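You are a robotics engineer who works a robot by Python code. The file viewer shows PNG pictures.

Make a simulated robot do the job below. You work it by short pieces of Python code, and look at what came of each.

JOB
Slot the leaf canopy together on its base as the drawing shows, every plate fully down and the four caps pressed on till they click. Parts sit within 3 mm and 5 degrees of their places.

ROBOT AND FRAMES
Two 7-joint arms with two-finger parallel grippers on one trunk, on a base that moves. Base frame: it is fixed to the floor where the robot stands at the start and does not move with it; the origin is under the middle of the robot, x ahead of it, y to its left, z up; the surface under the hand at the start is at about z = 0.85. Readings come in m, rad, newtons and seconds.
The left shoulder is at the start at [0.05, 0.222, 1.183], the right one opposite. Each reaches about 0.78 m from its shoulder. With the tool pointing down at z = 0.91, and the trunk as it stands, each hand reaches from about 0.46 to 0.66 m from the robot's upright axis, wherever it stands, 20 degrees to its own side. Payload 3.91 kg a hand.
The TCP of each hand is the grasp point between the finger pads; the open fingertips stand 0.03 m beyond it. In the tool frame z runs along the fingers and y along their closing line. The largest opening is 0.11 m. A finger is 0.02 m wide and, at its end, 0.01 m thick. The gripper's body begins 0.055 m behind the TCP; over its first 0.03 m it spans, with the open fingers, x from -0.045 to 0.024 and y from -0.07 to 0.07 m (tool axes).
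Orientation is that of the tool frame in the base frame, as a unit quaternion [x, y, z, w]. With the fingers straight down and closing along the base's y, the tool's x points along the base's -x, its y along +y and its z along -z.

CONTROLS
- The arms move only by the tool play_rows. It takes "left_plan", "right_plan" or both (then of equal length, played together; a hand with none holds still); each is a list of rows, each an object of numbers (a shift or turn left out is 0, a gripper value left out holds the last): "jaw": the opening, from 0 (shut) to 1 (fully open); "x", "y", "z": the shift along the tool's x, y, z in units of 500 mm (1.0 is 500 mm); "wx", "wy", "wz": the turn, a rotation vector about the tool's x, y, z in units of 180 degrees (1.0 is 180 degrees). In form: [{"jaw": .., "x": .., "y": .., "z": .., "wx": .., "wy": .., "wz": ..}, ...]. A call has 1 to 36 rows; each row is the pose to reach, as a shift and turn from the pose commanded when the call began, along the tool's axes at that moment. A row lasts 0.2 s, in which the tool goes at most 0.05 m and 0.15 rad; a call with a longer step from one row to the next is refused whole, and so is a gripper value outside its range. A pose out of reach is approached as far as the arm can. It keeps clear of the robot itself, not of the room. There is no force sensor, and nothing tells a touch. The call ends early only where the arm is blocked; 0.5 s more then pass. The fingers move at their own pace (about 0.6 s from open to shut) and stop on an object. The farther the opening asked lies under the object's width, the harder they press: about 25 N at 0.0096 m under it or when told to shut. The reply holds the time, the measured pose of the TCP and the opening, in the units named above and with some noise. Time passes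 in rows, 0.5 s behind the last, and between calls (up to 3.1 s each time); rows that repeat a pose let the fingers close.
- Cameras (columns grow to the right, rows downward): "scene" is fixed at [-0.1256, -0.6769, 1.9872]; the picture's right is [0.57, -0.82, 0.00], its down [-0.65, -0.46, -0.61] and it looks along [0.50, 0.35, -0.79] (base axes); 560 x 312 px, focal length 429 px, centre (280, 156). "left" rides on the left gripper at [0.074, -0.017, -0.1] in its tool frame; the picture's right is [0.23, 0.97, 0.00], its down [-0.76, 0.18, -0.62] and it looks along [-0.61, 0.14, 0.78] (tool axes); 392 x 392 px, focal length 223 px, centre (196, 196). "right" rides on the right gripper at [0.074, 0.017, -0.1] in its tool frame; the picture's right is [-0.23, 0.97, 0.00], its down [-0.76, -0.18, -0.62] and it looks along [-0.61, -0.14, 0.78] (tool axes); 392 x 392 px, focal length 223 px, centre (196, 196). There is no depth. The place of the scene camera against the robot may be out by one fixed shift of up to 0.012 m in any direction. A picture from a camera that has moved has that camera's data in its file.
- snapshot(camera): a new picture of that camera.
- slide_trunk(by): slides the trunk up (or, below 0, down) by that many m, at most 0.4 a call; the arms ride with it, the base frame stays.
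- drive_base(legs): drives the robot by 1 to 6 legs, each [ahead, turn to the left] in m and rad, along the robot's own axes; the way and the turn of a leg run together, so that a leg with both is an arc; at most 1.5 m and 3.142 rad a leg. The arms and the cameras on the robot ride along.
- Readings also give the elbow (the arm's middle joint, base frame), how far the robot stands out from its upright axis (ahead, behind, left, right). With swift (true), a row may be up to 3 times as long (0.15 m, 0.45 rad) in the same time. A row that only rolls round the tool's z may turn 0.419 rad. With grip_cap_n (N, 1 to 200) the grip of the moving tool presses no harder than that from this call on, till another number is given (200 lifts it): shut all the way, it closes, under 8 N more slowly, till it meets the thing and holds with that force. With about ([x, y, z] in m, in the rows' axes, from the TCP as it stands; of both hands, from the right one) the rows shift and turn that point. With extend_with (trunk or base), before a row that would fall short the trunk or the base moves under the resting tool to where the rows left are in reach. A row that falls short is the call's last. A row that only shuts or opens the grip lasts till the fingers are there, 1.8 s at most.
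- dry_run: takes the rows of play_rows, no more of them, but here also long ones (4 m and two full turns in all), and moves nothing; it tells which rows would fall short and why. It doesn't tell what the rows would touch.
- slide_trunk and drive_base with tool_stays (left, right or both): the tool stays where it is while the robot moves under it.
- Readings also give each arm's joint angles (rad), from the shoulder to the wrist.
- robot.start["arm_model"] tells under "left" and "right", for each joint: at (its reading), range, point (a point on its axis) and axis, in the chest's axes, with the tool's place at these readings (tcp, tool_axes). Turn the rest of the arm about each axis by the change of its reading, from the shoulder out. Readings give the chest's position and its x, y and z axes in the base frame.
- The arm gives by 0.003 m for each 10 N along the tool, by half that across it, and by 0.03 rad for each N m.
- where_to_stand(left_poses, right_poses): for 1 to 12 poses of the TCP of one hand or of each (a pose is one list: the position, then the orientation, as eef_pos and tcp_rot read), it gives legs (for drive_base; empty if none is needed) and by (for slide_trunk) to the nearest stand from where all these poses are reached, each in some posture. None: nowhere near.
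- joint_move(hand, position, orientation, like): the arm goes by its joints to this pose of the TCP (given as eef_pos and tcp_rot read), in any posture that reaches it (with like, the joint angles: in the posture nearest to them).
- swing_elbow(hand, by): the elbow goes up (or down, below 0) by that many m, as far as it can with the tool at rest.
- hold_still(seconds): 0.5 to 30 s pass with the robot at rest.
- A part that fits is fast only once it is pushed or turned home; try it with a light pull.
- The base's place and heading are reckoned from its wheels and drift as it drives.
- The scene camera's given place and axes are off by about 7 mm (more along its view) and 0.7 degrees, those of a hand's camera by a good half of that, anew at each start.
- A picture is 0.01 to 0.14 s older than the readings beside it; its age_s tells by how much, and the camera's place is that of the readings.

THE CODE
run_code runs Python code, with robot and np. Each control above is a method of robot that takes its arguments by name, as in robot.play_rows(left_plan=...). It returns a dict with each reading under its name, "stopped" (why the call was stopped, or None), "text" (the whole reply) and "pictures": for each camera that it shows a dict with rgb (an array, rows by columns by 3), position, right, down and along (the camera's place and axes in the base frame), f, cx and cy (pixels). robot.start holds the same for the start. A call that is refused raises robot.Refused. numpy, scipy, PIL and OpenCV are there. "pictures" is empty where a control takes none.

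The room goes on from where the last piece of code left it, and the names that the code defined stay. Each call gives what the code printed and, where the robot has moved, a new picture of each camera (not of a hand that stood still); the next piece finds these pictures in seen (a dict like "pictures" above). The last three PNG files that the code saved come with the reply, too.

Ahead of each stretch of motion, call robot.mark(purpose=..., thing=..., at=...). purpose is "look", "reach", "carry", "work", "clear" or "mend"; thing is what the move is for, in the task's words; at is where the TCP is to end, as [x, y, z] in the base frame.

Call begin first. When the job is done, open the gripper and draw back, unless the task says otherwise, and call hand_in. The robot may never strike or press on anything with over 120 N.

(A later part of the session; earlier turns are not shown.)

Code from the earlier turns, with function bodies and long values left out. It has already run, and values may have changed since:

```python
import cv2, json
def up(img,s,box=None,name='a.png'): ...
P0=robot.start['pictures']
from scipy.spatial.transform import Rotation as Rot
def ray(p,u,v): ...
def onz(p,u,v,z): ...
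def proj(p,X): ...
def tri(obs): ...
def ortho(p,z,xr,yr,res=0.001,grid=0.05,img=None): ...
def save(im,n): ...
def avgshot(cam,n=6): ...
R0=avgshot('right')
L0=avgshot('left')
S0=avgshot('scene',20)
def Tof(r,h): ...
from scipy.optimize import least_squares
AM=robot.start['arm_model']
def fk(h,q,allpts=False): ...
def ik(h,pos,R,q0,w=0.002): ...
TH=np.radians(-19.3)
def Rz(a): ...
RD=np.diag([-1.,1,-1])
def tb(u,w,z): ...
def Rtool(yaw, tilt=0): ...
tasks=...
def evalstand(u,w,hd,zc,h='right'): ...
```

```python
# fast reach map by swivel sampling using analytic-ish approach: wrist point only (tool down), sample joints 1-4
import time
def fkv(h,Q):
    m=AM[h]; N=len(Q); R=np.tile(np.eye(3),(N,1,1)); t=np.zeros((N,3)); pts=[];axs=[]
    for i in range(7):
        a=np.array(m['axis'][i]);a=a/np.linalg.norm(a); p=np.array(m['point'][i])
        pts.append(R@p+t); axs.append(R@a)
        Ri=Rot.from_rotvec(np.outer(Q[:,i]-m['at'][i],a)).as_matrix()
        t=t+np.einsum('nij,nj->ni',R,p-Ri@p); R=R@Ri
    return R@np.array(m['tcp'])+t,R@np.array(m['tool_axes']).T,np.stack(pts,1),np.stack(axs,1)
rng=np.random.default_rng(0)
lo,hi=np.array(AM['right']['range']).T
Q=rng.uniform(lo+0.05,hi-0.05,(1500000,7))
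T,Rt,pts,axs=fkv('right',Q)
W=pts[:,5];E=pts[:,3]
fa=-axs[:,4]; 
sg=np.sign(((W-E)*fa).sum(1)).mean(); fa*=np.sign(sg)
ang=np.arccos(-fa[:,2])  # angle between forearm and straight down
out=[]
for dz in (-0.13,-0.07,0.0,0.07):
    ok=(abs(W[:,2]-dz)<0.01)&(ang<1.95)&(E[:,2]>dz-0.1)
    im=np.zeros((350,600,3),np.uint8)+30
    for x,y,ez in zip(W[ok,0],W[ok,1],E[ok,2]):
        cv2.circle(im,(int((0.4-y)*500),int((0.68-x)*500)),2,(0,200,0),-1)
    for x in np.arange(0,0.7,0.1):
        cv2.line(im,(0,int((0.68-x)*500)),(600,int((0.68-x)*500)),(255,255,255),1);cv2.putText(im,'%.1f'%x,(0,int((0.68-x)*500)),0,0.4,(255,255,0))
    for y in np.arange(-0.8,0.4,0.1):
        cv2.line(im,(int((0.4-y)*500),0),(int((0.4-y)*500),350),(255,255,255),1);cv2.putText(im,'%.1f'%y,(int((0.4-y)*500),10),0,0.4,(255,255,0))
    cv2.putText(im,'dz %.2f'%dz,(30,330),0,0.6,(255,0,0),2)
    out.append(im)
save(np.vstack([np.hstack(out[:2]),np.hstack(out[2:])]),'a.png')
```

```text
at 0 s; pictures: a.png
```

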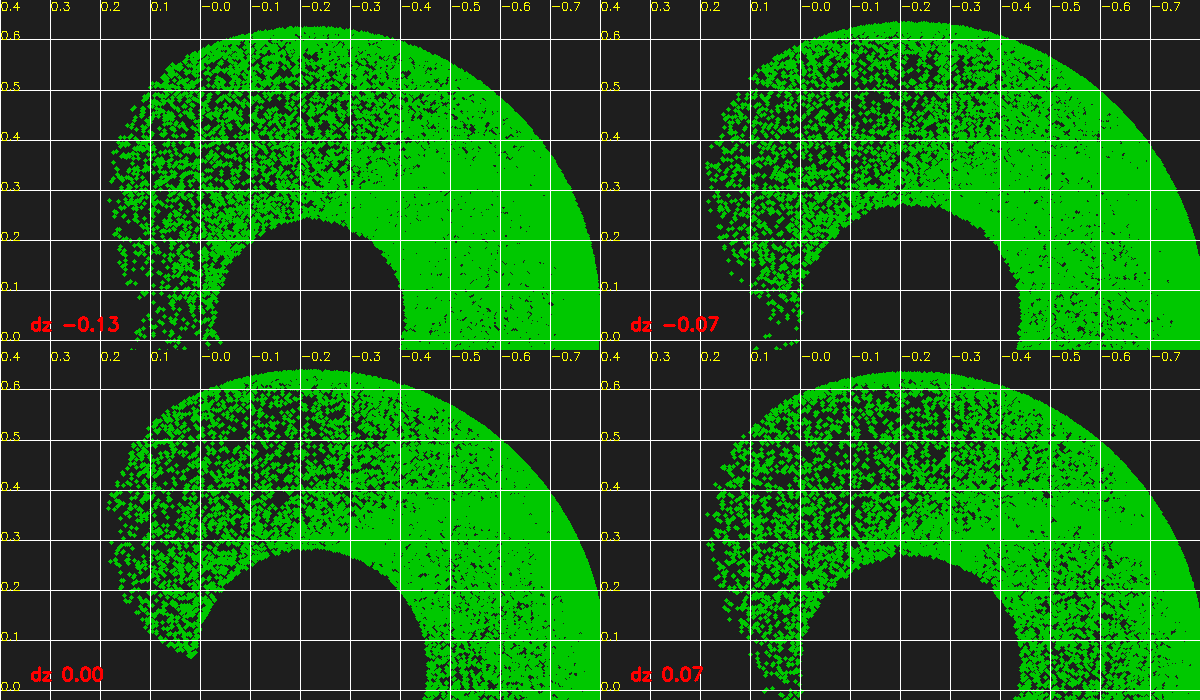

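```python
QO=np.array([1.7,0.6,-1.44,1.6,1.7,-1.6,1.0])
def evalstand(u,w,hd,zc,h='right',q0=QO):
    o=tb(u,w,0);o[2]=zc; Rc=Rz(TH+np.radians(hd))
    print('stand',u,w,hd,zc,'base',o[:2],np.degrees(TH)+hd)
    for k,(a,b,z,yaw,tilt) in tasks.items():
        pos=Rc.T@(tb(a,b,z)-o); R=Rc.T@Rtool(TH+np.radians(yaw),np.radians(tilt))
        best=None
        for j7 in (-2,0,2):
            qq=q0.copy();qq[6]=j7
            q,e=ik(h,pos,R,qq,0.0005)
            if best is None or e<best[1]-1e-4: best=(q,e)
        q,e=best
        T,Rt,pts=fk(h,q,True)
        print('  %-8s e=%.4f'%(k,e),np.round(q,2),'elb',Rz(-TH)@(Rc@pts[3]+o))
evalstand(0.11,0.16,35,1.18)
evalstand(0.13,0.12,30,1.18)
```

```text
stand 0.11 0.16 35 1.18 base [0.1567 0.1147] 15.7
  rackR    e=0.0000 [-1.11  2.27 -1.3   1.63 -1.89 -0.95 -1.75] elb [ 0.5476 -0.0984  1.2536]
  rackL    e=0.0000 [ 1.44  1.98 -1.85  2.3   1.34 -1.24  0.96] elb [ 0.3568 -0.281   1.1873]
  post2    e=0.0000 [ 1.47  1.81 -1.74  2.34  1.4  -1.37  1.16] elb [ 0.4042 -0.2637  1.1817]
  sockR    e=0.0000 [ 1.48  1.56 -1.65  2.38  1.45 -1.45  1.44] elb [ 0.4682 -0.2234  1.1763]
  sockL    e=0.0000 [ 1.49  0.49 -1.59  1.47  1.51 -1.51  1.6 ] elb [0.5706 0.0623 1.1587]
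  sockL90  e=0.0000 [ 1.49  0.49 -1.58  1.47  1.5  -1.52  0.03] elb [0.5705 0.0622 1.1569]
  sockR90  e=0.0000 [ 1.48  1.56 -1.65  2.38  1.45 -1.45 -0.13] elb [ 0.4682 -0.2233  1.1763]
  rail     e=0.0000 [ 1.42  1.64 -1.75  1.29  1.67 -1.26 -1.32] elb [ 0.449  -0.2379  1.1765]
  rail-    e=0.0000 [-0.88  2.32 -0.67  1.29  0.17  0.73 -2.1 ] elb [ 0.5385 -0.0886  1.2904]
  spine    e=0.0000 [ 1.37  1.44 -1.69  0.96  1.74 -1.29 -1.46] elb [ 0.4919 -0.201   1.166 ]
  mid90    e=0.0000 [ 1.47  0.99 -1.57  2.13  1.48 -1.53  0.18] elb [ 0.5611 -0.0866  1.1625]
  mid-90   e=0.0000 [ 1.53  0.99 -1.63  2.13  1.5  -1.5  -2.96] elb [ 0.5618 -0.0859  1.1715]
  cap3     e=0.0019 [ 0.91  1.15 -1.18  0.14  2.02 -0.71 -0.45] elb [ 0.5235 -0.1441  1.1016]
  cap1     e=0.0000 [ 1.84  1.2  -2.55  1.22 -1.63  0.52 -2.33] elb [ 0.5327 -0.1483  1.1961]
stand 0.13 0.12 30 1.18 base [0.1624 0.0703] 10.7
  rackR    e=0.0000 [ 1.48  2.26 -1.85  1.84  1.53 -1.22  0.11] elb [ 0.2548 -0.344   1.1908]
  rackL    e=0.0000 [ 1.41  1.72 -1.81  2.36  1.3  -1.27  1.2 ] elb [ 0.4103 -0.3178  1.1796]
  post2    e=0.0000 [ 1.44  1.53 -1.69  2.36  1.38 -1.4   1.38] elb [ 0.4609 -0.2877  1.1732]
  sockR    e=0.0000 [ 1.45  1.25 -1.61  2.34  1.44 -1.49  1.62] elb [ 0.5195 -0.2303  1.1659]
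  sockL    e=0.0000 [ 1.5   0.21 -1.6   1.25  1.52 -1.51  1.56] elb [0.5607 0.063  1.1593]
  sockL90  e=0.0000 [ 1.5   0.21 -1.59  1.25  1.52 -1.51 -0.01] elb [0.5606 0.0629 1.158 ]
  sockR90  e=0.0000 [ 1.44  1.25 -1.6   2.34  1.44 -1.49  0.05] elb [ 0.5194 -0.2304  1.1651]
  rail     e=0.0000 [ 1.41  1.52 -1.71  1.44  1.6  -1.28 -1.14] elb [ 0.4612 -0.2875  1.172 ]
  rail-    e=0.0000 [ 1.42  1.52 -1.71  1.44  1.6  -1.28  2.  ] elb [ 0.4611 -0.2875  1.1721]
  spine    e=0.0000 [ 1.39  1.35 -1.66  1.14  1.65 -1.31 -1.27] elb [ 0.4984 -0.2544  1.163 ]
  mid90    e=0.0000 [ 1.47  0.71 -1.56  2.    1.48 -1.55  0.24] elb [ 0.5794 -0.0842  1.1567]
  mid-90   e=0.0000 [ 1.54  0.71 -1.63  2.    1.51 -1.5  -2.9 ] elb [ 0.5803 -0.0833  1.1704]
  cap3     e=0.0000 [ 1.11  1.31 -1.62  0.76  1.76 -0.55  0.16] elb [ 0.4997 -0.2492  1.1369]
  cap1     e=0.0000 [ 1.82  1.   -2.55  1.29 -1.73  0.53 -2.1 ] elb [ 0.553  -0.1743  1.2063]
at 0 s; pictures: none, as the robot has not moved
```

```python
from scipy.spatial.transform import Slerp
from scipy.interpolate import CubicSpline, PchipInterpolator
CMD={h:Tof(robot.start,h) for h in ('left','right')}
CMD['left']=(np.array([0.3995,-0.0585,1.121]),RD.copy()); CMD['right']=(np.array([0.304,-0.4644,1.192]),RD.copy())
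LAST={'r':robot.start}; LOG=[]
def ease(n):
    s=np.linspace(0,1,n+1)[1:]
    return 0.5*s+0.5*(0.5-0.5*np.cos(np.pi*s))
def seg(a,b,step=0.04,rstep=0.13,n=None,lin=False):
    (p0,R0_),(p1,R1_)=a,b
    rv=Rot.from_matrix(R1_@R0_.T).as_rotvec()
    k=1.0 if lin else 1.29
    if n is None: n=max(1,int(np.ceil(k*max(np.linalg.norm(p1-p0)/step,np.linalg.norm(rv)/rstep)-1e-9)))
    ss=np.linspace(0,1,n+1)[1:] if lin else ease(n)
    return [(p0+s*(p1-p0),Rot.from_rotvec(rv*s).as_matrix()@R0_) for s in ss]
def torows(h,poses,jaws=None):
    p0,R0_=CMD[h]; rows=[]
    for i,(p,R) in enumerate(poses):
        d=R0_.T@(p-p0)/0.5; w=Rot.from_matrix(R0_.T@R).as_rotvec()/np.pi
        row=dict(x=float(d[0]),y=float(d[1]),z=float(d[2]),wx=float(w[0]),wy=float(w[1]),wz=float(w[2]))
        if jaws is not None:
            j=jaws[i] if hasattr(jaws,'__len__') else jaws
            if j is not None: row['jaw']=float(j)
        rows.append(row)
    return rows
def totab(p): return Rz(-TH)@np.asarray(p)
def report(r,h):
    t,R=Tof(r,h); p,Rc=CMD[h]
    print('t=%.1f'%r['clock'],'stopped',r['stopped'],'| meas(tab)',totab(t),'err mm',np.round(totab(t-p)*1000,2),'rot err mrad',np.round(totab(Rot.from_matrix(R@Rc.T).as_rotvec())*1000,1),'gap',r[h+'_finger_gap'],'q',r[h+'_joint angles'],'chest',r['chest position'])
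def play(h,poses,jaws=None,dry=False,**kw):
    rows=torows(h,poses,jaws)
    if dry:
        r=robot.dry_run(**{h+'_plan':rows}); print(len(rows),r['text']); return r
    r=robot.play_rows(**{h+'_plan':rows},**kw)
    CMD[h]=(poses[-1][0].copy(),poses[-1][1].copy()); LAST['r']=r; LOG.append((h,CMD[h],r))
    report(r,h)
    if r['stopped']: print(r['text'])
    return r
HD=np.radians(22); DR=0.11
O1=np.array([DR*np.cos(HD),DR*np.sin(HD),0])
def pre(p,R): return Rz(-HD)@(p-O1),Rz(-HD)@R
LP=pre(tb(0.37,0.53,1.02),Rtool(TH+np.radians(-50),np.radians(55)))
print(LP)
q,e=ik('left',LP[0]-np.array([0,0,1.183]),LP[1],np.array(AM['left']['at']),0.0005);print(q,e,fk('left',q,True)[2])
lp=seg(CMD['left'],LP)
play('left',lp,dry=True)
RP=pre(tb(0.58,0.17,1.15),Rtool(TH,np.radians(15)))
q,e=ik('right',RP[0]-np.array([0,0,1.183]),RP[1],QO,0.0005);print(RP,q,e,fk('right',q,True)[2]); QRP=q
```

```text
(array([0.5178, 0.154 , 1.02  ]), array([[ 0.013 ,  0.9997, -0.0186],
       [ 0.5734, -0.0227, -0.8189],
       [-0.8192,  0.    , -0.5736]]))
[ 1.0094  0.7138 -0.8065  1.3488  1.9472 -1.405  -1.1471] 4.8891105589256544e-06 [[ 0.05    0.1578  0.    ]
 [ 0.05    0.2222  0.    ]
 [ 0.1071  0.2806 -0.0359]
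 [ 0.2558  0.4062 -0.1131]
 [ 0.3469  0.3856 -0.1005]
 [ 0.5213  0.3096 -0.054 ]
 [ 0.5203  0.2645 -0.0856]]
18 every row is in reach
(array([ 0.4379, -0.2551,  1.15  ]), array([[-0.7257,  0.66  ,  0.1944],
       [ 0.6375,  0.7513, -0.1708],
       [-0.2588,  0.    , -0.9659]])) [ 1.8901  0.9085 -1.4622  1.861   1.5999 -1.8843  1.6473] 1.3452411707466044e-06 [[ 0.05   -0.1578  0.    ]
 [ 0.05   -0.2222  0.    ]
 [ 0.1021 -0.2927  0.0173]
 [ 0.2379 -0.4446  0.0645]
 [ 0.3005 -0.3815  0.0959]
 [ 0.4011 -0.2226  0.1505]
 [ 0.4116 -0.232   0.0974]]
at 0 s; pictures: scene
```

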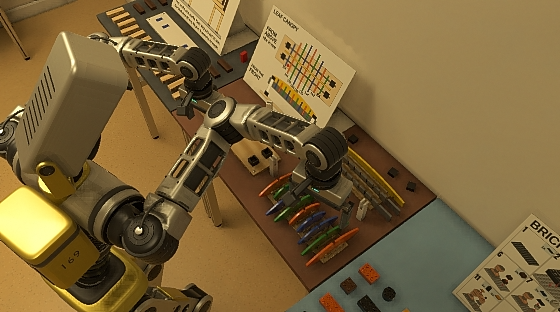

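```python
robot.mark(purpose='clear',thing='left hand out of the work area over the base',at=LP[0].tolist())
r=play('left',lp)
print(r['text'])
```

```text
t=4.0 stopped None | meas(tab) [0.4356 0.3162 1.0203] err mm [-2.22 -0.22  0.3 ] rot err mrad [-1.3 -0.9 -2.6] gap 0.11 q [1.138, 0.792, -1.044, 1.36, 2.112, -1.295, -1.199] chest [-0.0002, 0.0008, 1.1817]
clock: 4.0
left_eef_pos: [0.5156, 0.1545, 1.0203]
left_tcp_rot: [0.635, 0.619, -0.331, 0.323]
left_finger_gap: 0.11
left_joint angles: [1.138, 0.792, -1.044, 1.36, 2.112, -1.295, -1.199]
left_elbow: [0.2536, 0.421, 1.0973]
right_eef_pos: [0.3035, -0.4643, 1.1913]
right_tcp_rot: [-0.001, 1.0, 0.0, 0.0]
right_finger_gap: 0.1099
right_joint angles: [1.815, -0.122, 1.119, 1.759, 1.215, 1.979, 1.374]
right_elbow: [0.3378, -0.2018, 1.263]
left joints allow a turn about the tool's z of: [1.745, -4.538]
trunk travel left (down, up): [-0.425, 0.057]
robot x, y, heading: [0.0003, 0.0004, -0.0]
stands out: [0.587, 0.293, 0.493, 0.534]
chest position: [-0.0002, 0.0008, 1.1817]
chest axes: [[1.0, 0.0, 0.0], [0.0, 1.0, -0.0001], [0.0, 0.0001, 1.0]]
at 4 s; pictures: scene, left
```

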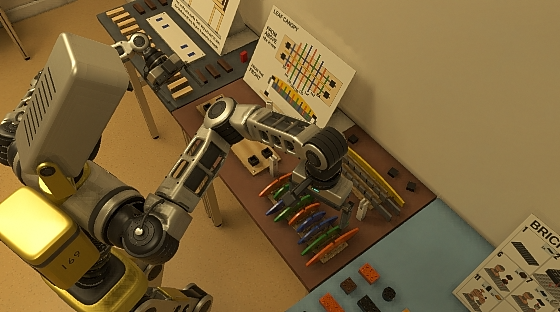

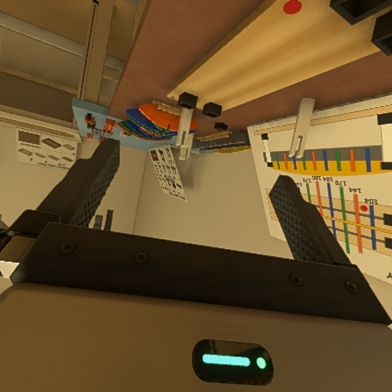

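```python
L1=avgshot('left',12); L1['r']=LAST['r']
S1=avgshot('scene',10)
def show(p,s=3,box=None,name='a.png',flip=True,gain=1.0,gamma=1.0):
    img=p.get('fl',p['rgb']).astype(np.float32)
    if box is None: box=(0,0,img.shape[1],img.shape[0])
    x0,y0,x1,y1=box
    im=cv2.resize(img[y0:y1,x0:x1],None,fx=s,fy=s,interpolation=cv2.INTER_CUBIC)
    im=np.clip(255*(np.clip(im*gain,0,255)/255)**gamma,0,255).astype(np.uint8)
    if flip: im=im[::-1,::-1]
    save(np.ascontiguousarray(im),name)
show(L1,7,(240,85,392,270),'a.png',gain=1.3)
show(L1,5,(90,0,392,190),'b.png',gain=1.3)
t,R=Tof(L1['r'],'left');p=L1;print(R.T@(p['position']-t),R.T@p['right'],R.T@p['down'],R.T@p['along'])
```

```text
[ 0.0739 -0.0158 -0.1008] [ 0.2286  0.9736 -0.0018] [-0.7602  0.1773 -0.6251] [-0.6082  0.1443  0.7805]
at 4 s; pictures: a.png, b.png
```

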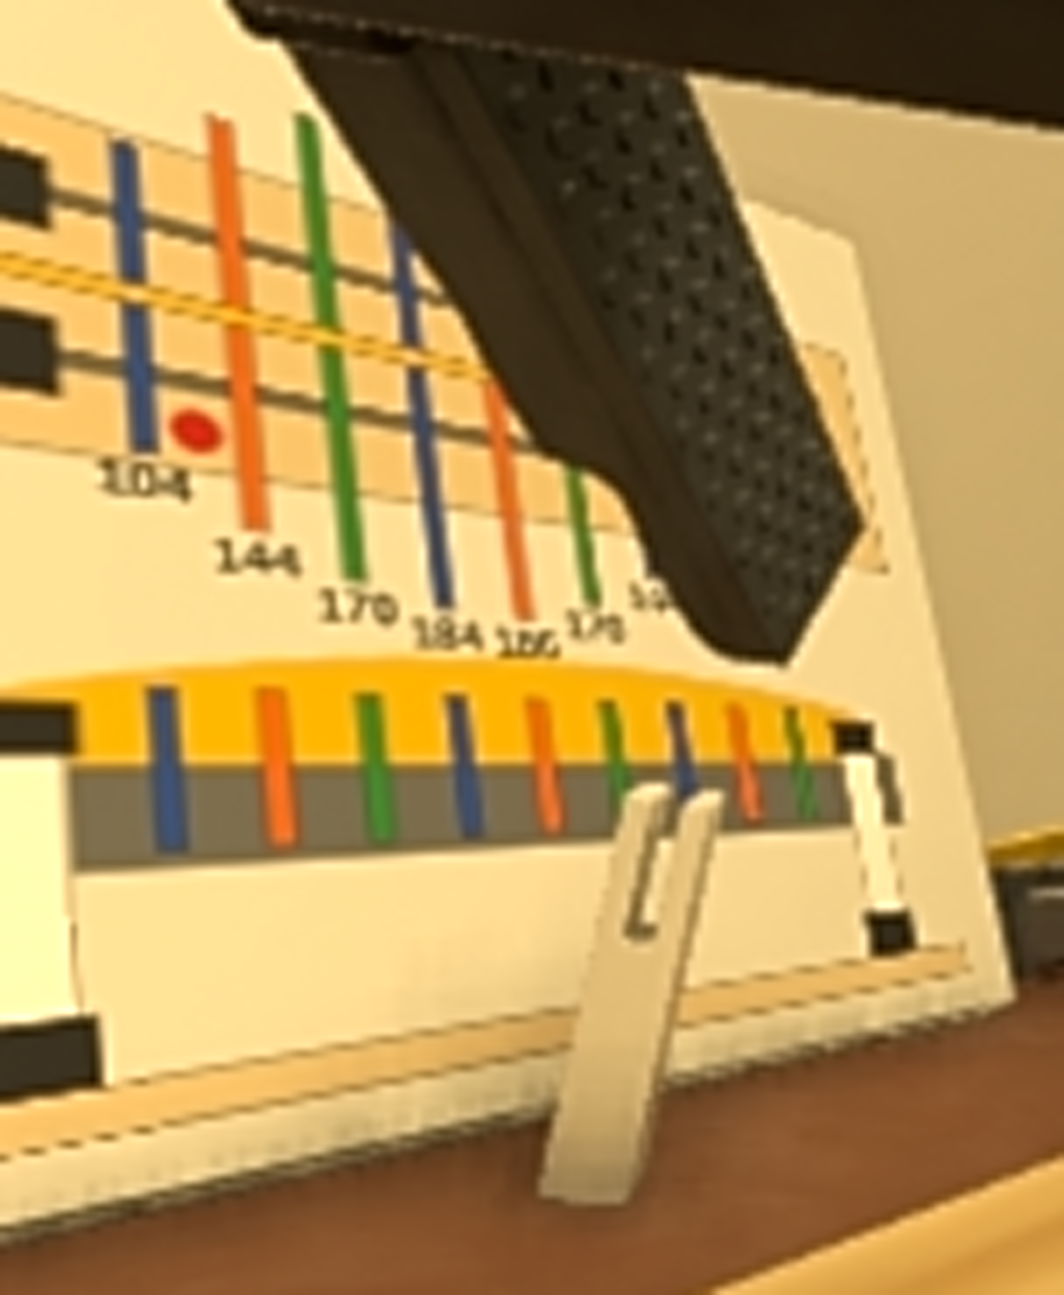

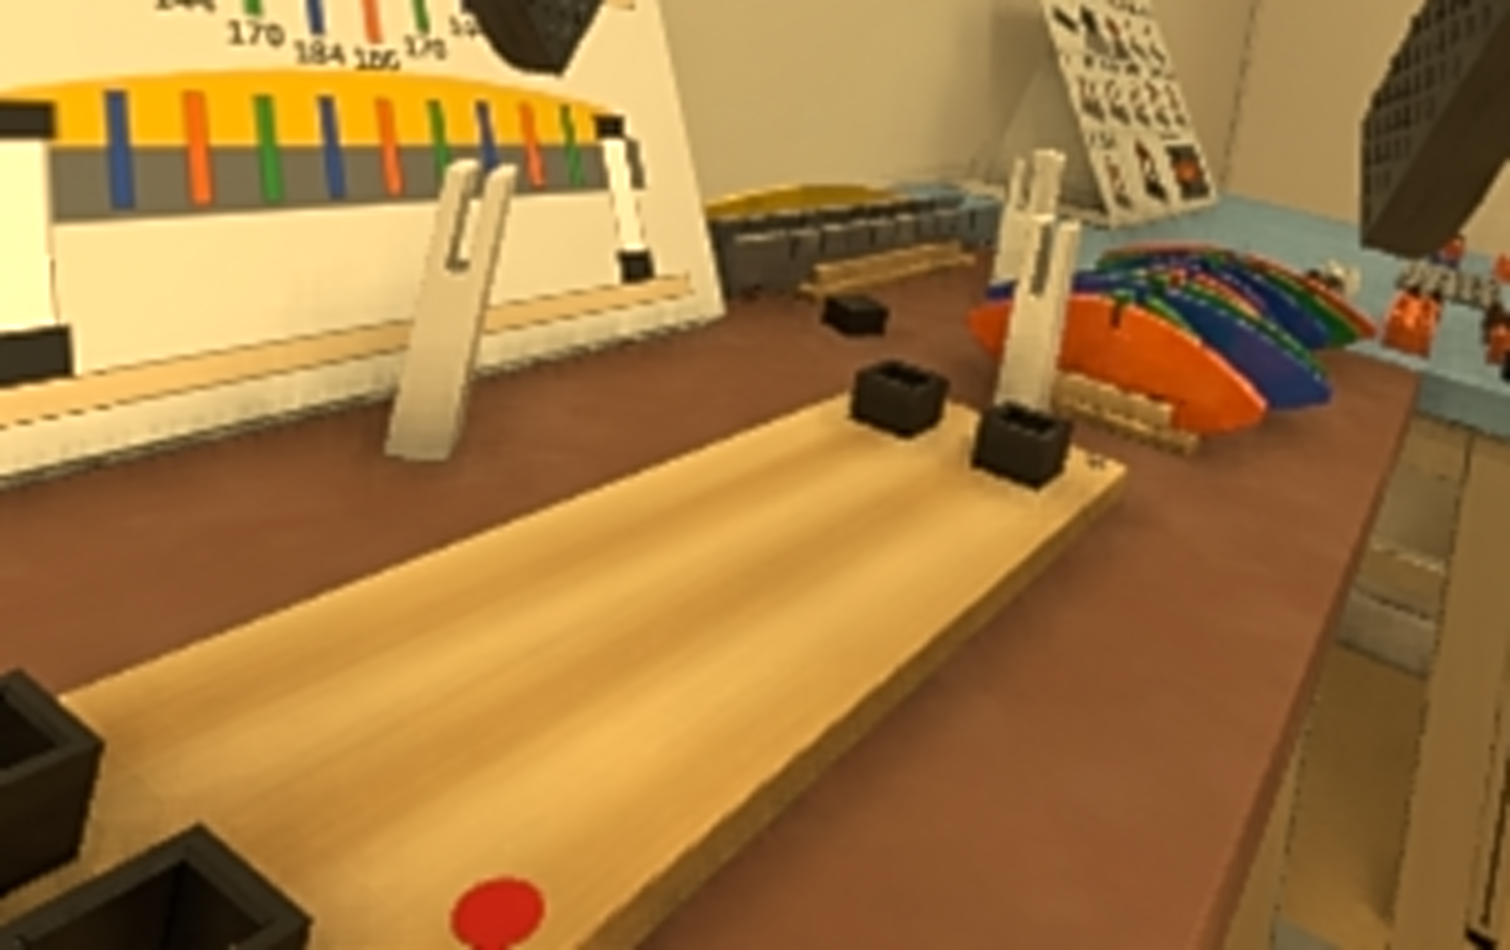

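```python
RP=pre(tb(0.58,0.17,1.14),Rtool(TH,np.radians(15)))
q,e=ik('right',RP[0]-np.array([0,0,1.183]),RP[1],QO,0.0005);print(q,e)
robot.mark(purpose='reach',thing='first post',at=RP[0].tolist())
try:
    r=robot.joint_move(hand='right',position=RP[0].tolist(),orientation=Rot.from_matrix(RP[1]).as_quat().tolist(),like=q.tolist())
    CMD['right']=RP; LAST['r']=r; report(r,'right'); print(r['text'])
except robot.Refused as e: print('refused',e)
```

```text
[ 1.8697  0.917  -1.4679  1.8781  1.5847 -1.8667  1.6546] 1.3859362964982505e-06
refused it found no way there; nothing moved
at 4 s; pictures: scene
```

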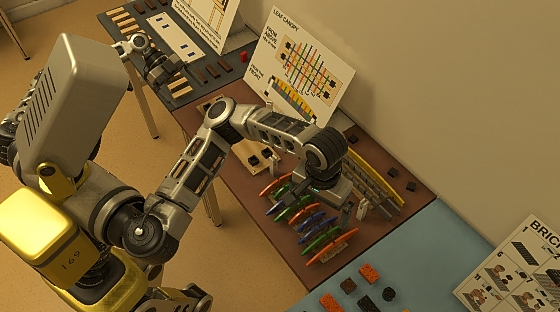

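```python
q0=np.array(LAST['r']['right_joint angles']); ch=np.array([0,0,1.183])
def pathdev(qa,qb):
    Q=qa+np.linspace(0,1,25)[:,None]*(qb-qa)
    T,Rt,pts,_=fkv('right',Q)
    a,b=T[0],T[-1]; s=np.clip((T-a)@(b-a)/((b-a)@(b-a)),0,1)
    dev=np.linalg.norm(T-(a+s[:,None]*(b-a)),axis=1).max()
    return dev,min(a[2],b[2])-T[:,2].min(),pts[:,3,2].min()+1.183,T
res=[]
for it in range(400):
    pos=np.array([rng.uniform(0.42,0.62),rng.uniform(-0.42,-0.2),rng.uniform(1.1,1.33)])
    tilt=rng.uniform(20,90);yaw=rng.uniform(-45,0); j3=rng.uniform(-1.4,-0.5)
    R=Rtool(np.radians(yaw),np.radians(tilt))
    q,e=ik('right',pos-ch,R,np.array([1.2,0.6,j3,1.6,1.3,-0.9,1.4]),0.001)
    if e>1e-3 or q[5]>-0.3 or q[2]>-0.4: continue
    d,sk,ez,T=pathdev(q0,q)
    res.append((d,sk,ez,pos,tilt,yaw,q))
res.sort(key=lambda a:a[0])
for a in res[:25]: print('%.3f %.3f %.2f'%a[:3],a[3],'%.0f %.0f'%a[4:6],np.round(a[6],2))
```

```text
0.422 0.000 1.13 [ 0.5637 -0.3936  1.1155] 79 -1 [ 0.9   1.38 -0.92  1.92  0.28 -0.55  1.21]
0.422 0.000 1.11 [ 0.6104 -0.3709  1.1495] 79 -3 [ 0.94  1.11 -0.75  1.78  0.44 -0.75  0.88]
0.429 0.000 0.99 [ 0.469  -0.2187  1.1288] 86 -40 [ 0.75  0.41 -0.86  2.19 -0.75 -1.99  0.94]
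0.433 0.000 1.13 [ 0.6088 -0.4058  1.1611] 72 -1 [ 1.04  1.17 -0.77  1.68  0.79 -0.76  0.61]
0.439 0.000 1.01 [ 0.4641 -0.2757  1.1055] 89 -44 [ 0.74  0.67 -0.95  2.21 -0.66 -1.99  1.17]
0.443 0.000 1.14 [ 0.577  -0.4154  1.2513] 87 -5 [ 1.07  1.28 -0.71  1.83  0.59 -0.71  0.84]
0.451 0.000 1.11 [ 0.55   -0.4147  1.1316] 83 -37 [ 0.96  1.1  -0.92  1.96 -0.05 -1.43  1.37]
0.451 0.000 1.10 [ 0.563  -0.3726  1.1525] 89 -30 [ 0.96  1.04 -0.91  1.98 -0.16 -1.36  1.34]
0.454 0.000 1.10 [ 0.5694 -0.2527  1.1319] 82 -1 [ 0.98  1.01 -0.95  2.07  0.11 -1.02  1.2 ]
0.455 0.000 1.12 [ 0.4572 -0.2975  1.174 ] 87 -10 [ 0.87  1.33 -0.82  2.49  0.06 -1.29  1.39]
0.455 0.000 1.13 [ 0.4705 -0.4163  1.1413] 70 -37 [ 0.95  1.33 -0.8   2.24  0.34 -1.57  1.34]
0.455 0.000 1.13 [ 0.4227 -0.4114  1.103 ] 73 -34 [ 0.84  1.54 -0.94  2.43  0.21 -1.48  1.59]
0.456 0.000 1.14 [ 0.4909 -0.3462  1.188 ] 86 -5 [ 0.95  1.5  -0.87  2.31  0.18 -0.89  1.41]
0.457 0.000 1.13 [ 0.54   -0.3832  1.2195] 88 -21 [ 1.04  1.22 -0.79  2.09  0.16 -1.2   1.2 ]
0.458 0.000 1.14 [ 0.5598 -0.3694  1.1062] 77 -9 [ 1.06  1.3  -1.1   2.    0.19 -0.86  1.33]
0.461 0.000 1.14 [ 0.4975 -0.3755  1.1466] 89 -19 [ 0.97  1.41 -1.06  2.26 -0.1  -1.17  1.57]
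0.461 0.000 1.13 [ 0.4668 -0.3598  1.2203] 86 -23 [ 0.98  1.32 -0.7   2.38  0.23 -1.45  1.26]
0.468 0.000 1.14 [ 0.5787 -0.3563  1.1642] 59 -3 [ 1.19  1.1  -0.81  1.8   0.88 -1.17  0.65]
0.468 0.000 1.16 [ 0.5161 -0.3775  1.1142] 71 -2 [ 1.15  1.5  -1.16  2.12  0.48 -0.72  1.17]
0.468 0.000 1.11 [ 0.4974 -0.3234  1.1212] 88 -25 [ 0.96  1.14 -1.11  2.28 -0.22 -1.51  1.49]
0.471 0.000 1.16 [ 0.46   -0.3886  1.1139] 73 -17 [ 1.04  1.59 -1.1   2.35  0.28 -1.08  1.46]
0.471 0.000 1.16 [ 0.4822 -0.4141  1.1091] 66 -14 [ 1.1   1.58 -1.09  2.19  0.55 -0.94  1.22]
0.471 0.000 1.16 [ 0.4318 -0.4112  1.1216] 32 -23 [ 1.13  1.4  -0.72  2.04  1.21 -1.65  0.93]
0.472 0.000 1.15 [ 0.5273 -0.3637  1.1591] 60 -8 [ 1.16  1.29 -0.85  2.03  0.83 -1.18  0.87]
0.472 0.000 1.17 [ 0.5381 -0.4125  1.1515] 79 -1 [ 1.27  1.52 -1.24  1.98  0.46 -0.52  1.15]
at 4 s; pictures: none, as the robot has not moved
```

```python
from scipy.optimize import minimize
RP=pre(tb(0.56,0.15,1.15),Rtool(TH,np.radians(25)))
q1,e=ik('right',RP[0]-ch,RP[1],np.array([1.5,0.9,-1.1,1.9,1.4,-1.8,1.4]),0.0005);print(q1,e,fk('right',q1,True)[2][3]+ch)
def cost(qm,show=False):
    c=np.abs(qm-q0).max()+np.abs(q1-qm).max()+0.2*(np.linalg.norm(qm-q0)+np.linalg.norm(q1-qm))
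    for a,b in ((q0,qm),(qm,q1)):
        d,sk,ez,T=pathdev(a,b); T=T+ch
        U=(T@Rz(-TH).T)[:,0]
        c+=100*max(0,d-0.16)+100*max(0,sk-0.02)+50*max(0,1.0-ez)+50*max(0,U.max()-0.72)+50*max(0,1.08-T[:,2].min())+50*max(0,T[:,1].max()+0.1)+2*np.linalg.norm(np.diff(T,axis=0),axis=1).sum()
        if show: print(d,sk,ez,U.max(),'\n',T[::3])
    c+=100*np.maximum(0,qm-hi+0.1).sum()+100*np.maximum(0,lo+0.1-qm).sum()
    return c
best=[]
for it in range(8):
    s=minimize(cost,(q0+q1)/2+rng.normal(0,0.4,7),method='Nelder-Mead',options=dict(maxfev=900))
    best.append((s.fun,s.x)); print(round(s.fun,2),s.x)
best.sort(key=lambda a:a[0]); qm=best[0][1]; cost(qm,True); print(fk('right',qm,True))
```

```text
[ 1.8055  0.9462 -1.3348  2.0812  1.4628 -1.9871  1.7649] 1.6360548754988888e-06 [ 0.2335 -0.4522  1.2317]
7.88 [0.4611 1.3512 0.1311 1.0782 2.6145 0.038  1.8234]
10.04 [ 1.9498 -0.0399 -0.5994  0.1447  1.1312  1.1242  2.8737]
9.07 [ 2.5227  0.219   0.0732  0.1524  1.3611 -0.0144  2.7842]
8.58 [2.5041 0.2078 0.2476 0.135  0.7066 0.189  0.3766]
8.8 [ 2.5136  0.2704  0.1014  0.1349  1.2667 -0.0528  1.1028]
7.97 [ 0.5487  1.3605  0.0746  1.026   2.4981 -0.025   2.881 ]
9.31 [ 2.7083  0.6482  0.4057  0.1391  0.6201 -0.7117  0.4303]
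7.78 [ 0.743   1.4732 -0.0573  0.8802  2.7407 -0.7092  1.4937]
0.15666830941315146 0.0 1.1228890612987419 0.6561296705107506 
 [[ 0.3039 -0.4641  1.1942]
 [ 0.2848 -0.5887  1.2195]
 [ 0.2672 -0.6848  1.2852]
 [ 0.2724 -0.7396  1.3688]
 [ 0.3088 -0.7559  1.4387]
 [ 0.365  -0.7482  1.4702]
 [ 0.4171 -0.7329  1.458 ]
 [ 0.4429 -0.7206  1.4168]
 [ 0.4329 -0.7131  1.3715]]
0.10134636958294287 0.003452245121351838 1.158091207641181 0.6585381009492581 
 [[ 0.4329 -0.7131  1.3715]
 [ 0.4841 -0.61    1.3398]
 [ 0.5106 -0.5053  1.3032]
 [ 0.5135 -0.4107  1.2635]
 [ 0.4988 -0.3357  1.2237]
 [ 0.4749 -0.2854  1.1878]
 [ 0.4496 -0.2594  1.1609]
 [ 0.4277 -0.2524  1.1475]
 [ 0.4097 -0.2569  1.15  ]]
(array([ 0.4329, -0.7131,  0.1885]), array([[-0.4003, -0.1108,  0.9097],
       [ 0.2859, -0.9582,  0.009 ],
       [ 0.8707,  0.2637,  0.4152]]), array([[ 0.05  , -0.1578,  0.    ],
       [ 0.05  , -0.2222,  0.    ],
       [ 0.0559, -0.3111, -0.0064],
       [ 0.0851, -0.5182, -0.0086],
       [ 0.1351, -0.5916,  0.0229],
       [ 0.2601, -0.7149,  0.1096],
       [ 0.3101, -0.7143,  0.1324]]))
at 4 s; pictures: none, as the robot has not moved
```

```python
RP=pre(tb(0.58,0.15,1.14),Rtool(TH,np.radians(18)))
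q1,e=ik('right',RP[0]-ch,RP[1],np.array([1.8,0.9,-1.45,1.9,1.5,-1.85,1.6]),0.0005);print(q1,e,fk('right',q1,True)[2][3]+ch)
def cost(qm,show=False):
    c=0.5*(np.abs(qm-q0).max()+np.abs(q1-qm).max())+0.2*(np.linalg.norm(qm-q0)+np.linalg.norm(q1-qm))
    for a,b in ((q0,qm),(qm,q1)):
        d,sk,ez,T=pathdev(a,b); T=T+ch
        UW=T@Rz(-TH).T; UW=(Rz(-TH)@T.T).T
        c+=100*max(0,d-0.175)+100*max(0,sk-0.03)+50*max(0,1.0-ez)+50*max(0,UW[:,0].max()-0.78)+50*max(0,1.08-T[:,2].min())+50*max(0,T[:,1].max()+0.15)+50*max(0,-0.55-UW[:,1].min())+3*np.linalg.norm(np.diff(T,axis=0),axis=1).sum()
        if show: print(d,sk,ez,'\n',UW[::3])
    c+=100*np.maximum(0,qm-hi+0.1).sum()+100*np.maximum(0,lo+0.1-qm).sum()
    return c
from scipy.optimize import differential_evolution
t0=time.time()
s=differential_evolution(cost,list(zip(lo+0.1,hi-0.1)),maxiter=70,popsize=12,seed=1,tol=1e-4,polish=False)
s=minimize(cost,s.x,method='Nelder-Mead',options=dict(maxfev=1500))
qm=s.x;print(time.time()-t0,s.fun,qm); cost(qm,True); print(fk('right',qm,True))
```

```text
[ 1.842   0.9804 -1.4202  1.9649  1.5379 -1.8978  1.6604] 1.929361579661932e-07 [ 0.2246 -0.4584  1.2347]
8.956078290939331 7.100168307459704 [ 1.1115  1.0358 -0.0847  0.8046  2.7623 -0.615   1.5724]
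0.1749739127695353 0.0 1.1326613619636925 
 [[ 0.4402 -0.3376  1.1942]
 [ 0.478  -0.4404  1.2341]
 [ 0.5129 -0.5156  1.307 ]
 [ 0.5518 -0.5486  1.3904]
 [ 0.5981 -0.5407  1.4577]
 [ 0.648  -0.5073  1.4891]
 [ 0.6912 -0.4693  1.4795]
 [ 0.7165 -0.4445  1.4381]
 [ 0.7162 -0.4422  1.3821]]
0.17499995920244563 0.0 1.1330095010946133 
 [[ 0.7162 -0.4422  1.3821]
 [ 0.6965 -0.3227  1.4074]
 [ 0.6635 -0.2154  1.3987]
 [ 0.6239 -0.1317  1.3626]
 [ 0.5844 -0.078   1.3095]
 [ 0.5501 -0.0551  1.2515]
 [ 0.5235 -0.0588  1.1994]
 [ 0.5043 -0.0815  1.161 ]
 [ 0.4901 -0.1146  1.14  ]]
(array([ 0.5299, -0.654 ,  0.1991]), array([[-0.6705,  0.1567,  0.7252],
       [-0.2329, -0.9725, -0.0051],
       [ 0.7045, -0.1723,  0.6885]]), array([[ 0.05  , -0.1578,  0.    ],
       [ 0.05  , -0.2222,  0.    ],
       [ 0.0908, -0.2991, -0.0202],
       [ 0.1961, -0.4773, -0.05  ],
       [ 0.2585, -0.5424, -0.0225],
       [ 0.3921, -0.6531,  0.0682],
       [ 0.4319, -0.6533,  0.1062]]))
at 4 s; pictures: none, as the robot has not moved
```

```python
Tm,Rm=fk('right',qm); Tm=Tm+ch
robot.mark(purpose='reach',thing='first post (turning the elbow outward on the way)',at=RP[0].tolist())
try:
    r=robot.joint_move(hand='right',position=Tm.tolist(),orientation=Rot.from_matrix(Rm).as_quat().tolist(),like=qm.tolist())
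    CMD['right']=(Tm,Rm); LAST['r']=r; report(r,'right')
    r=robot.joint_move(hand='right',position=RP[0].tolist(),orientation=Rot.from_matrix(RP[1]).as_quat().tolist(),like=q1.tolist())
    CMD['right']=RP; LAST['r']=r; report(r,'right'); print(r['text'])
except robot.Refused as e: print('refused',e)
```

```text
refused it found no way there; nothing moved
at 4 s; pictures: scene
```

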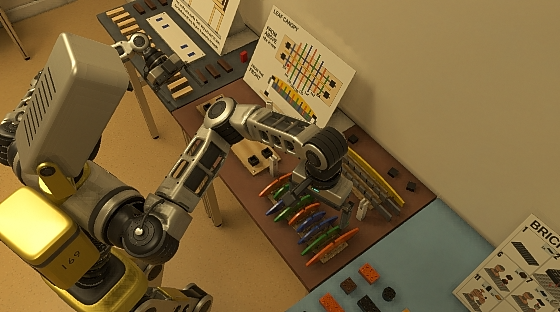

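```python
r=play('right',seg(CMD['right'],RP),dry=True); print(r.keys())
tgt=pre(tb(0.58,0.35,1.0),Rtool(TH,0))
r=play('right',seg(CMD['right'],RP)+seg(RP,tgt),dry=True)
mid=(np.array([0.62,-0.45,1.2]),Rtool(np.radians(-40),np.radians(85)))
r=play('right',seg(CMD['right'],mid,rstep=0.15)+seg(mid,RP,rstep=0.15),dry=True)
r=play('right',seg(CMD['right'],mid,rstep=0.15,lin=True)+seg(mid,RP,rstep=0.15,lin=True)+seg(RP,tgt,lin=True),dry=True)
r=play('right',seg(CMD['right'],(Tm,Rm)),dry=True)
```

```text
8 right hand would fall short: row 5, 6, 7, 8 (row 5: the arm would meet the robot's body; short by 0.034 m and 0.122 rad; another posture of the arm reaches the last pose; with extend_with the robot looks for a place from which the rows are in reach)
dict_keys(['stopped', 'text', 'right hand would fall short', 'pictures'])
16 right hand would fall short: row 5, 6, 7, 8, 9, 10, 11, 12, 13, 14, 15, 16 (row 5: the arm would meet the robot's body; short by 0.034 m and 0.122 rad; another posture of the arm reaches the last pose; with extend_with the robot looks for a place from which the rows are in reach)
25 right hand would fall short: row 16, 22, 23, 24, 25 (row 16: the arm would meet the robot's body; short by 0.01 m and 0.052 rad; another posture of the arm reaches the last pose; with extend_with the robot looks for a place from which the rows are in reach)
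26 right hand would fall short: row 12, 17, 18, 19, 20, 21, 22, 23, 24, 25, 26 (row 12: the arm would meet the robot's body; short by 0.011 m and 0.052 rad; another posture of the arm reaches the last pose; with extend_with the robot looks for a place from which the rows are in reach)
31 right hand would fall short: row 20, 21, 22, 23, 24, 25, 26, 27, 28, 29, 30, 31 (row 20: joint 5 at its end (1 is at the shoulder); short by 0.006 m and 0.052 rad; another posture of the arm reaches the last pose; with extend_with the robot looks for a place from which the rows are in reach)
at 4 s; pictures: scene
```

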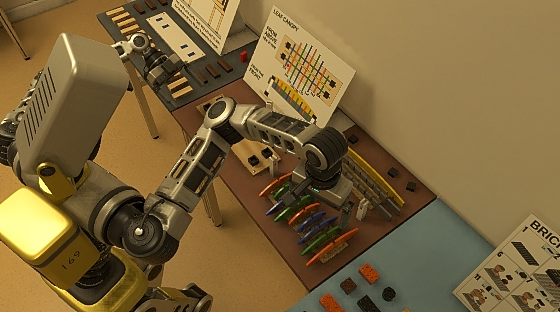

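```python
def pathdev2(qa,qb,n=13):
    s=np.linspace(0,1,n)[:,None]
    T,Rt,pts,_=fkv('right',qa+s*(qb-qa))
    a,b=T[0],T[-1]
    return np.linalg.norm(T-(a+s*(b-a)),axis=1).max(),min(a[2],b[2])-T[:,2].min(),pts,T,Rt
def costn(x,show=False,lim=0.13):
    qs=[q0]+list(x.reshape(-1,7))+[q1]; c=0
    for a,b in zip(qs[:-1],qs[1:]):
        d,sk,pts,T,Rt=pathdev2(a,b); T=T+ch; ez=pts[:,3,2].min()+1.183
        UW=(Rz(-TH)@T.T).T
        rot=np.linalg.norm(np.diff(Rt,axis=0),axis=(1,2)).sum()/1.414
        c+=0.5*np.abs(a-b).max()+0.2*np.linalg.norm(a-b)+0.3*rot
        c+=100*max(0,d-lim)+100*max(0,sk-0.02)+50*max(0,0.98-ez)+50*max(0,UW[:,0].max()-0.76)+50*max(0,1.1-T[:,2].min())+50*max(0,T[:,1].max()+0.2)+50*max(0,-0.55-UW[:,1].min())+3*np.linalg.norm(np.diff(T,axis=0),axis=1).sum()
        c+=50*max(0,pts[1:,3,1].max()+0.21)
        if show: print(b,'dev',d,'sink',sk,'elb',ez,'\n',UW[::3])
    for qq in qs[1:-1]: c+=100*np.maximum(0,qq-hi+0.25).sum()+100*np.maximum(0,lo+0.25-qq).sum()
    return c
t0=time.time(); best=[]
seeds=[np.r_[0.95,0.2,0.5,1.4,1.0,0.6,1.3, 1.0,0.6,-0.6,1.4,1.4,-0.6,1.4],
       np.r_[1.2,0.5,0.6,0.8,1.5,0.6,1.3, 1.2,0.7,-0.7,0.8,1.6,-0.6,1.4],
       np.r_[0.9,0.6,0.3,1.5,0.2,0.8,1.3, 1.0,0.8,-0.6,1.5,0.6,-0.6,1.4]]
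for x in seeds:
    for k in range(3):
        s=minimize(costn,x,method='Nelder-Mead',options=dict(maxfev=2000,adaptive=True)); x=s.x
    best.append((s.fun,x)); print(time.time()-t0,s.fun,x)
best.sort(key=lambda a:a[0]); xv=best[0][1]; costn(xv,True)
```

```text
8.15119194984436 7.61626522583683 [ 0.7936  0.1547  0.1468  1.7047  1.5046  0.9576  1.2978  0.3875  1.4504  0.0343  1.7191  1.9793 -0.4433  1.4612]
19.12297010421753 7.616444000272718 [ 0.8055  0.1551  0.1354  1.7054  1.5058  0.9695  1.302   0.3857  1.4492  0.0361  1.734   1.9635 -0.4415  1.4723]
30.421284437179565 7.622648110643 [ 0.8157  0.1548  0.1423  1.6213  1.3886  0.9798  1.3267  0.4166  1.411   0.0051  1.7312  1.8503 -0.4724  1.4647]
[0.7936 0.1547 0.1468 1.7047 1.5046 0.9576 1.2978] dev 0.12999999913553217 sink 0.0 elb 0.9912663818333289 
 [[ 0.4402 -0.3376  1.1942]
 [ 0.4475 -0.4076  1.2144]
 [ 0.4742 -0.432   1.2679]
 [ 0.5322 -0.3915  1.3149]
 [ 0.6071 -0.2885  1.3065]]
[ 0.3875  1.4504  0.0343  1.7191  1.9793 -0.4433  1.4612] dev 0.0678909532056414 sink 0.0 elb 0.9888600181520577 
 [[ 0.6071 -0.2885  1.3065]
 [ 0.6283 -0.2961  1.3468]
 [ 0.6432 -0.2753  1.3581]
 [ 0.648  -0.2478  1.3339]
 [ 0.6347 -0.2344  1.2845]]
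[ 1.842   0.9804 -1.4202  1.9649  1.5379 -1.8978  1.6604] dev 0.0996177182570671 sink 0.013374586699643552 elb 1.1391104112570019 
 [[ 0.6347 -0.2344  1.2845]
 [ 0.6029 -0.1549  1.2103]
 [ 0.5541 -0.0937  1.1569]
 [ 0.5115 -0.0798  1.1282]
 [ 0.4901 -0.1146  1.14  ]]
at 4 s; pictures: none, as the robot has not moved
```

```python
robot.mark(purpose='reach',thing='first post (turning the elbow outward on the way)',at=RP[0].tolist())
try:
    for qq in list(xv.reshape(-1,7))+[q1]:
        Tm,Rm=fk('right',qq); Tm=Tm+ch
        if qq is q1: Tm,Rm=RP
        r=robot.joint_move(hand='right',position=Tm.tolist(),orientation=Rot.from_matrix(Rm).as_quat().tolist(),like=qq.tolist())
        CMD['right']=(Tm,Rm); LAST['r']=r; report(r,'right')
        if r['stopped']: break
    print(r['text'])
except robot.Refused as e: print('refused',e)
```

```text
refused it found no way there; nothing moved
at 4 s; pictures: scene
```

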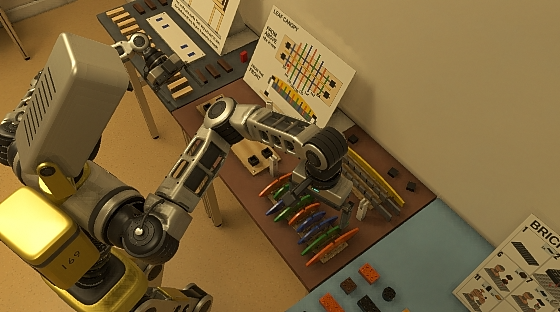

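```python
va,vb=xv.reshape(-1,7)
Ta,Ra=fk('right',va); Ta=Ta+ch; Tb_,Rb=fk('right',vb); Tb_=Tb_+ch
print(Ta,Ra,Tb_,Rb,sep='\n')
r=play('right',seg(CMD['right'],(Ta,Ra)),dry=True)
r=play('right',seg(CMD['right'],(Tb_,Rb)),dry=True)
print(robot.where_to_stand(right_poses=[RP[0].tolist()+Rot.from_matrix(RP[1]).as_quat().tolist()])['text'])
```

```text
[ 0.4776 -0.4729  1.3065]
[[-0.5759 -0.809   0.1175]
 [ 0.3499 -0.3739 -0.8589]
 [ 0.7388 -0.4536  0.4984]]
[ 0.5216 -0.431   1.2845]
[[-0.3367  0.0752  0.9386]
 [ 0.8916 -0.2951  0.3435]
 [ 0.3028  0.9525  0.0324]]
23 every row is in reach
21 every row is in reach
legs: []
by: 0.0
at 4 s; pictures: scene
```

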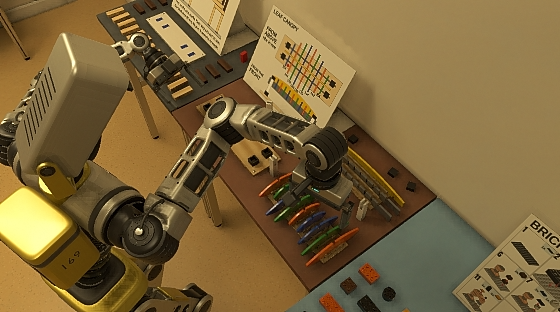

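```python
def dry(h,poses):
    r=robot.dry_run(**{h+'_plan':torows(h,poses)}); return r['text']
tgt=pre(tb(0.58,0.35,1.0),Rtool(TH,0))
rk=pre(tb(0.525,-0.335,0.95),Rtool(TH,0))
rl=pre(tb(0.72,-0.19,0.95),Rtool(TH+np.pi/2,0))
t0=time.time()
print(dry('right',[(Tb_,Rb),RP,tgt,rk,rl]))
print(dry('right',[(Ta,Ra),(Tb_,Rb),RP,tgt,rk,rl]))
print(time.time()-t0)
```

```text
right hand would fall short: row 2, 3, 4 (row 2: the arm would meet the robot's body; short by 0.086 m and 0.646 rad; another posture of the arm reaches the last pose; with extend_with the robot looks for a place from which the rows are in reach)
right hand would fall short: row 3, 4, 5 (row 3: the arm would meet the robot's body; short by 0.119 m and 0.89 rad; another posture of the arm reaches the last pose; with extend_with the robot looks for a place from which the rows are in reach)
4.220750331878662
at 4 s; pictures: scene
```

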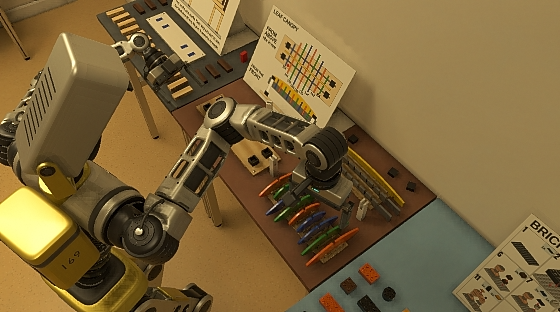

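```python
def simrows(h,q,poses,toch=lambda p,R:(p-ch,R)):
    for p,R in poses:
        a,b=toch(p,R); q,e=ik(h,a,b,q,0.001)
    return q,e
for name,P in (('a',(Ta,Ra)),('b',(Tb_,Rb))):
    qq,e=simrows('right',q0,seg(CMD['right'],P)); print(name,qq,e,fk('right',qq,True)[2][3]+ch)
    for tq in (va,vb,q1): print('   ',pathdev2(qq,tq)[:2])
for pos in ([0.55,-0.45,1.22],[0.6,-0.5,1.22],[0.62,-0.42,1.22]):
  for yaw in (0,-20,-40,-60):
    P=(np.array(pos),Rtool(np.radians(yaw),np.radians(85)))
    qq,e=simrows('right',q0,seg(CMD['right'],P,rstep=0.3,step=0.1)); 
    qo,e2=ik('right',P[0]-ch,P[1],np.array([0.9,0.9,-0.4,1.5,qq[4],-0.5,qq[6]]),0.001)
    print(pos,yaw,np.round(qq,2),round(e,3),np.round(qo,2),round(e2,3),np.round(pathdev2(qq,qo)[:2],3),np.round(pathdev2(qo,q1)[:2],3))
```

```text
a [ 0.8927 -0.166   0.4553  1.7048  1.1201  0.6225  1.4216] 3.105845706868066e-07 [ 0.291  -0.1817  1.012 ]
    (np.float64(0.00901741545209553), np.float64(0.0))
    (np.float64(0.0824700306290002), np.float64(0.0))
    (np.float64(0.4187376710592488), np.float64(0.0))
b [2.4641 0.0621 2.1508 1.7197 2.2082 1.5882 2.9319] 4.09765022275811e-07 [ 0.2441 -0.2574  1.4067]
    (np.float64(0.29435136951700236), np.float64(0.13184853079057574))
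    (np.float64(0.6431420570892732), np.float64(0.19156111881319565))
    (np.float64(0.7314840002916597), np.float64(0.0))
[0.55, -0.45, 1.22] 0 [ 1.89 -0.26  1.72  1.83  2.78  1.52  1.44] 0.0 [ 0.68  1.46 -0.43  1.83  0.8  -0.47  0.72] 0.0 [0.541 0.025] [0.07  0.014]
[0.55, -0.45, 1.22] -20 [ 1.35 -0.38  1.07  1.91  2.84  1.22  2.13] 0.015 [ 1.35 -0.38  1.07  1.91  2.84  1.22  2.13] 0.015 [0. 0.] [0.578 0.   ]
[0.55, -0.45, 1.22] -40 [ 1.07 -0.38  0.75  1.89  2.56  0.9   2.65] 0.0 [ 0.88 -0.12  0.47  1.89  2.6   1.07  2.98] 0.0 [0.006 0.   ] [0.479 0.   ]
[0.55, -0.45, 1.22] -60 [ 1.06 -0.38  0.69  1.8   2.14  0.81  2.98] 0.028 [ 1.06 -0.38  0.69  1.8   2.14  0.81  2.98] 0.028 [0. 0.] [0.518 0.   ]
[0.6, -0.5, 1.22] 0 [ 1.87 -0.06  1.75  1.49  2.77  1.37  1.46] 0.0 [ 1.01  1.3  -0.68  1.48  1.17 -0.43  0.21] 0.0 [0.515 0.005] [0.086 0.004]
[0.6, -0.5, 1.22] -20 [ 1.84 -0.27  1.72  1.62  2.84  0.97  1.52] 0.0 [ 1.84 -0.27  1.72  1.62  2.84  0.97  1.52] 0.0 [0. 0.] [0.665 0.   ]
[0.6, -0.5, 1.22] -40 [ 1.42 -0.37  1.19  1.6   2.61  0.63  2.3 ] 0.0 [ 1.01 -0.03  0.56  1.6   2.64  0.91  2.98] 0.0 [0.025 0.   ] [0.484 0.   ]
[0.6, -0.5, 1.22] -60 [ 1.41 -0.38  1.15  1.47  1.92  0.42  2.98] 0.019 [ 1.41 -0.38  1.15  1.47  1.92  0.42  2.98] 0.019 [0. 0.] [0.562 0.   ]
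[0.62, -0.42, 1.22] 0 [ 1.81 -0.31  1.7   1.62  2.84  1.28  1.53] 0.0 [ 1.81 -0.31  1.7   1.62  2.84  1.28  1.53] 0.0 [0. 0.] [0.667 0.   ]
[0.62, -0.42, 1.22] -20 [ 1.27 -0.38  0.97  1.68  2.84  0.97  2.29] 0.007 [ 1.27 -0.38  0.97  1.68  2.84  0.97  2.29] 0.007 [0. 0.] [0.559 0.   ]
[0.62, -0.42, 1.22] -40 [ 1.13 -0.38  0.73  1.61  2.34  0.73  2.91] 0.0 [ 1.08 -0.33  0.64  1.61  2.35  0.78  2.98] 0.0 [0. 0.] [0.506 0.   ]
[0.62, -0.42, 1.22] -60 [ 1.17 -0.38  0.76  1.57  2.12  0.7   2.98] 0.054 [ 1.17 -0.38  0.76  1.57  2.12  0.7   2.98] 0.054 [0. 0.] [0.522 0.   ]
at 4 s; pictures: none, as the robot has not moved
```

```python
robot.mark(purpose='reach',thing='first post (turning the elbow outward on the way)',at=RP[0].tolist())
r=play('right',seg(CMD['right'],(Ta,Ra),rstep=0.148))
qc=np.array(r['right_joint angles']); print(pathdev2(qc,vb)[:2],r['right_elbow'])
try:
    if pathdev2(qc,vb)[0]<0.16:
      for qq in (vb,q1):
        Tm,Rm=fk('right',qq); Tm=Tm+ch
        if qq is q1: Tm,Rm=RP
        r=robot.joint_move(hand='right',position=Tm.tolist(),orientation=Rot.from_matrix(Rm).as_quat().tolist(),like=qq.tolist())
        CMD['right']=(Tm,Rm); LAST['r']=r; report(r,'right')
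        if r['stopped']: break
    print(r['text'])
except robot.Refused as e: print('refused',e)
```

```text
t=8.3 stopped None | meas(tab) [ 0.6079 -0.2882  1.306 ] err mm [ 0.85  0.31 -0.54] rot err mrad [1.6 0.6 0.3] gap 0.1099 q [0.81, 0.061, 0.23, 1.705, 1.415, 0.862, 1.311] chest [-0.0007, 0.0003, 1.1827]
(np.float64(0.0700944954718125), np.float64(0.0)) [0.2765, -0.2428, 0.9931]
t=11.5 stopped None | meas(tab) [ 0.634  -0.2344  1.2833] err mm [-0.7  -0.03 -1.21] rot err mrad [ 0.8  1.7 -0.6] gap 0.1099 q [0.405, 1.435, 0.035, 1.717, 1.948, -0.463, 1.484] chest [0.0, -0.0005, 1.1822]
t=14.8 stopped None | meas(tab) [ 0.4903 -0.1137  1.1403] err mm [0.21 0.83 0.3 ] rot err mrad [ 1.9 -1.   3.4] gap 0.1099 q [1.78, 0.977, -1.351, 1.97, 1.511, -1.927, 1.66] chest [-0.001, 0.0009, 1.1851]
clock: 14.8
left_eef_pos: [0.5159, 0.1544, 1.02]
left_tcp_rot: [0.634, 0.62, -0.331, 0.323]
left_finger_gap: 0.11
left_joint angles: [1.138, 0.794, -1.058, 1.358, 2.117, -1.285, -1.206]
left_elbow: [0.2562, 0.4222, 1.1027]
right_eef_pos: [0.4252, -0.2694, 1.1403]
right_tcp_rot: [0.347, 0.925, -0.054, 0.147]
right_finger_gap: 0.1099
right_joint angles: [1.78, 0.977, -1.351, 1.97, 1.511, -1.927, 1.66]
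right_elbow: [0.2274, -0.4555, 1.228]
trunk travel left (down, up): [-0.425, 0.057]
robot x, y, heading: [0.0003, 0.0004, -0.0]
stands out: [0.587, 0.293, 0.493, 0.524]
chest position: [-0.001, 0.0009, 1.1851]
chest axes: [[1.0, 0.0, 0.0001], [0.0, 1.0, 0.0001], [-0.0001, -0.0001, 1.0]]
at 15 s; pictures: scene, right
```

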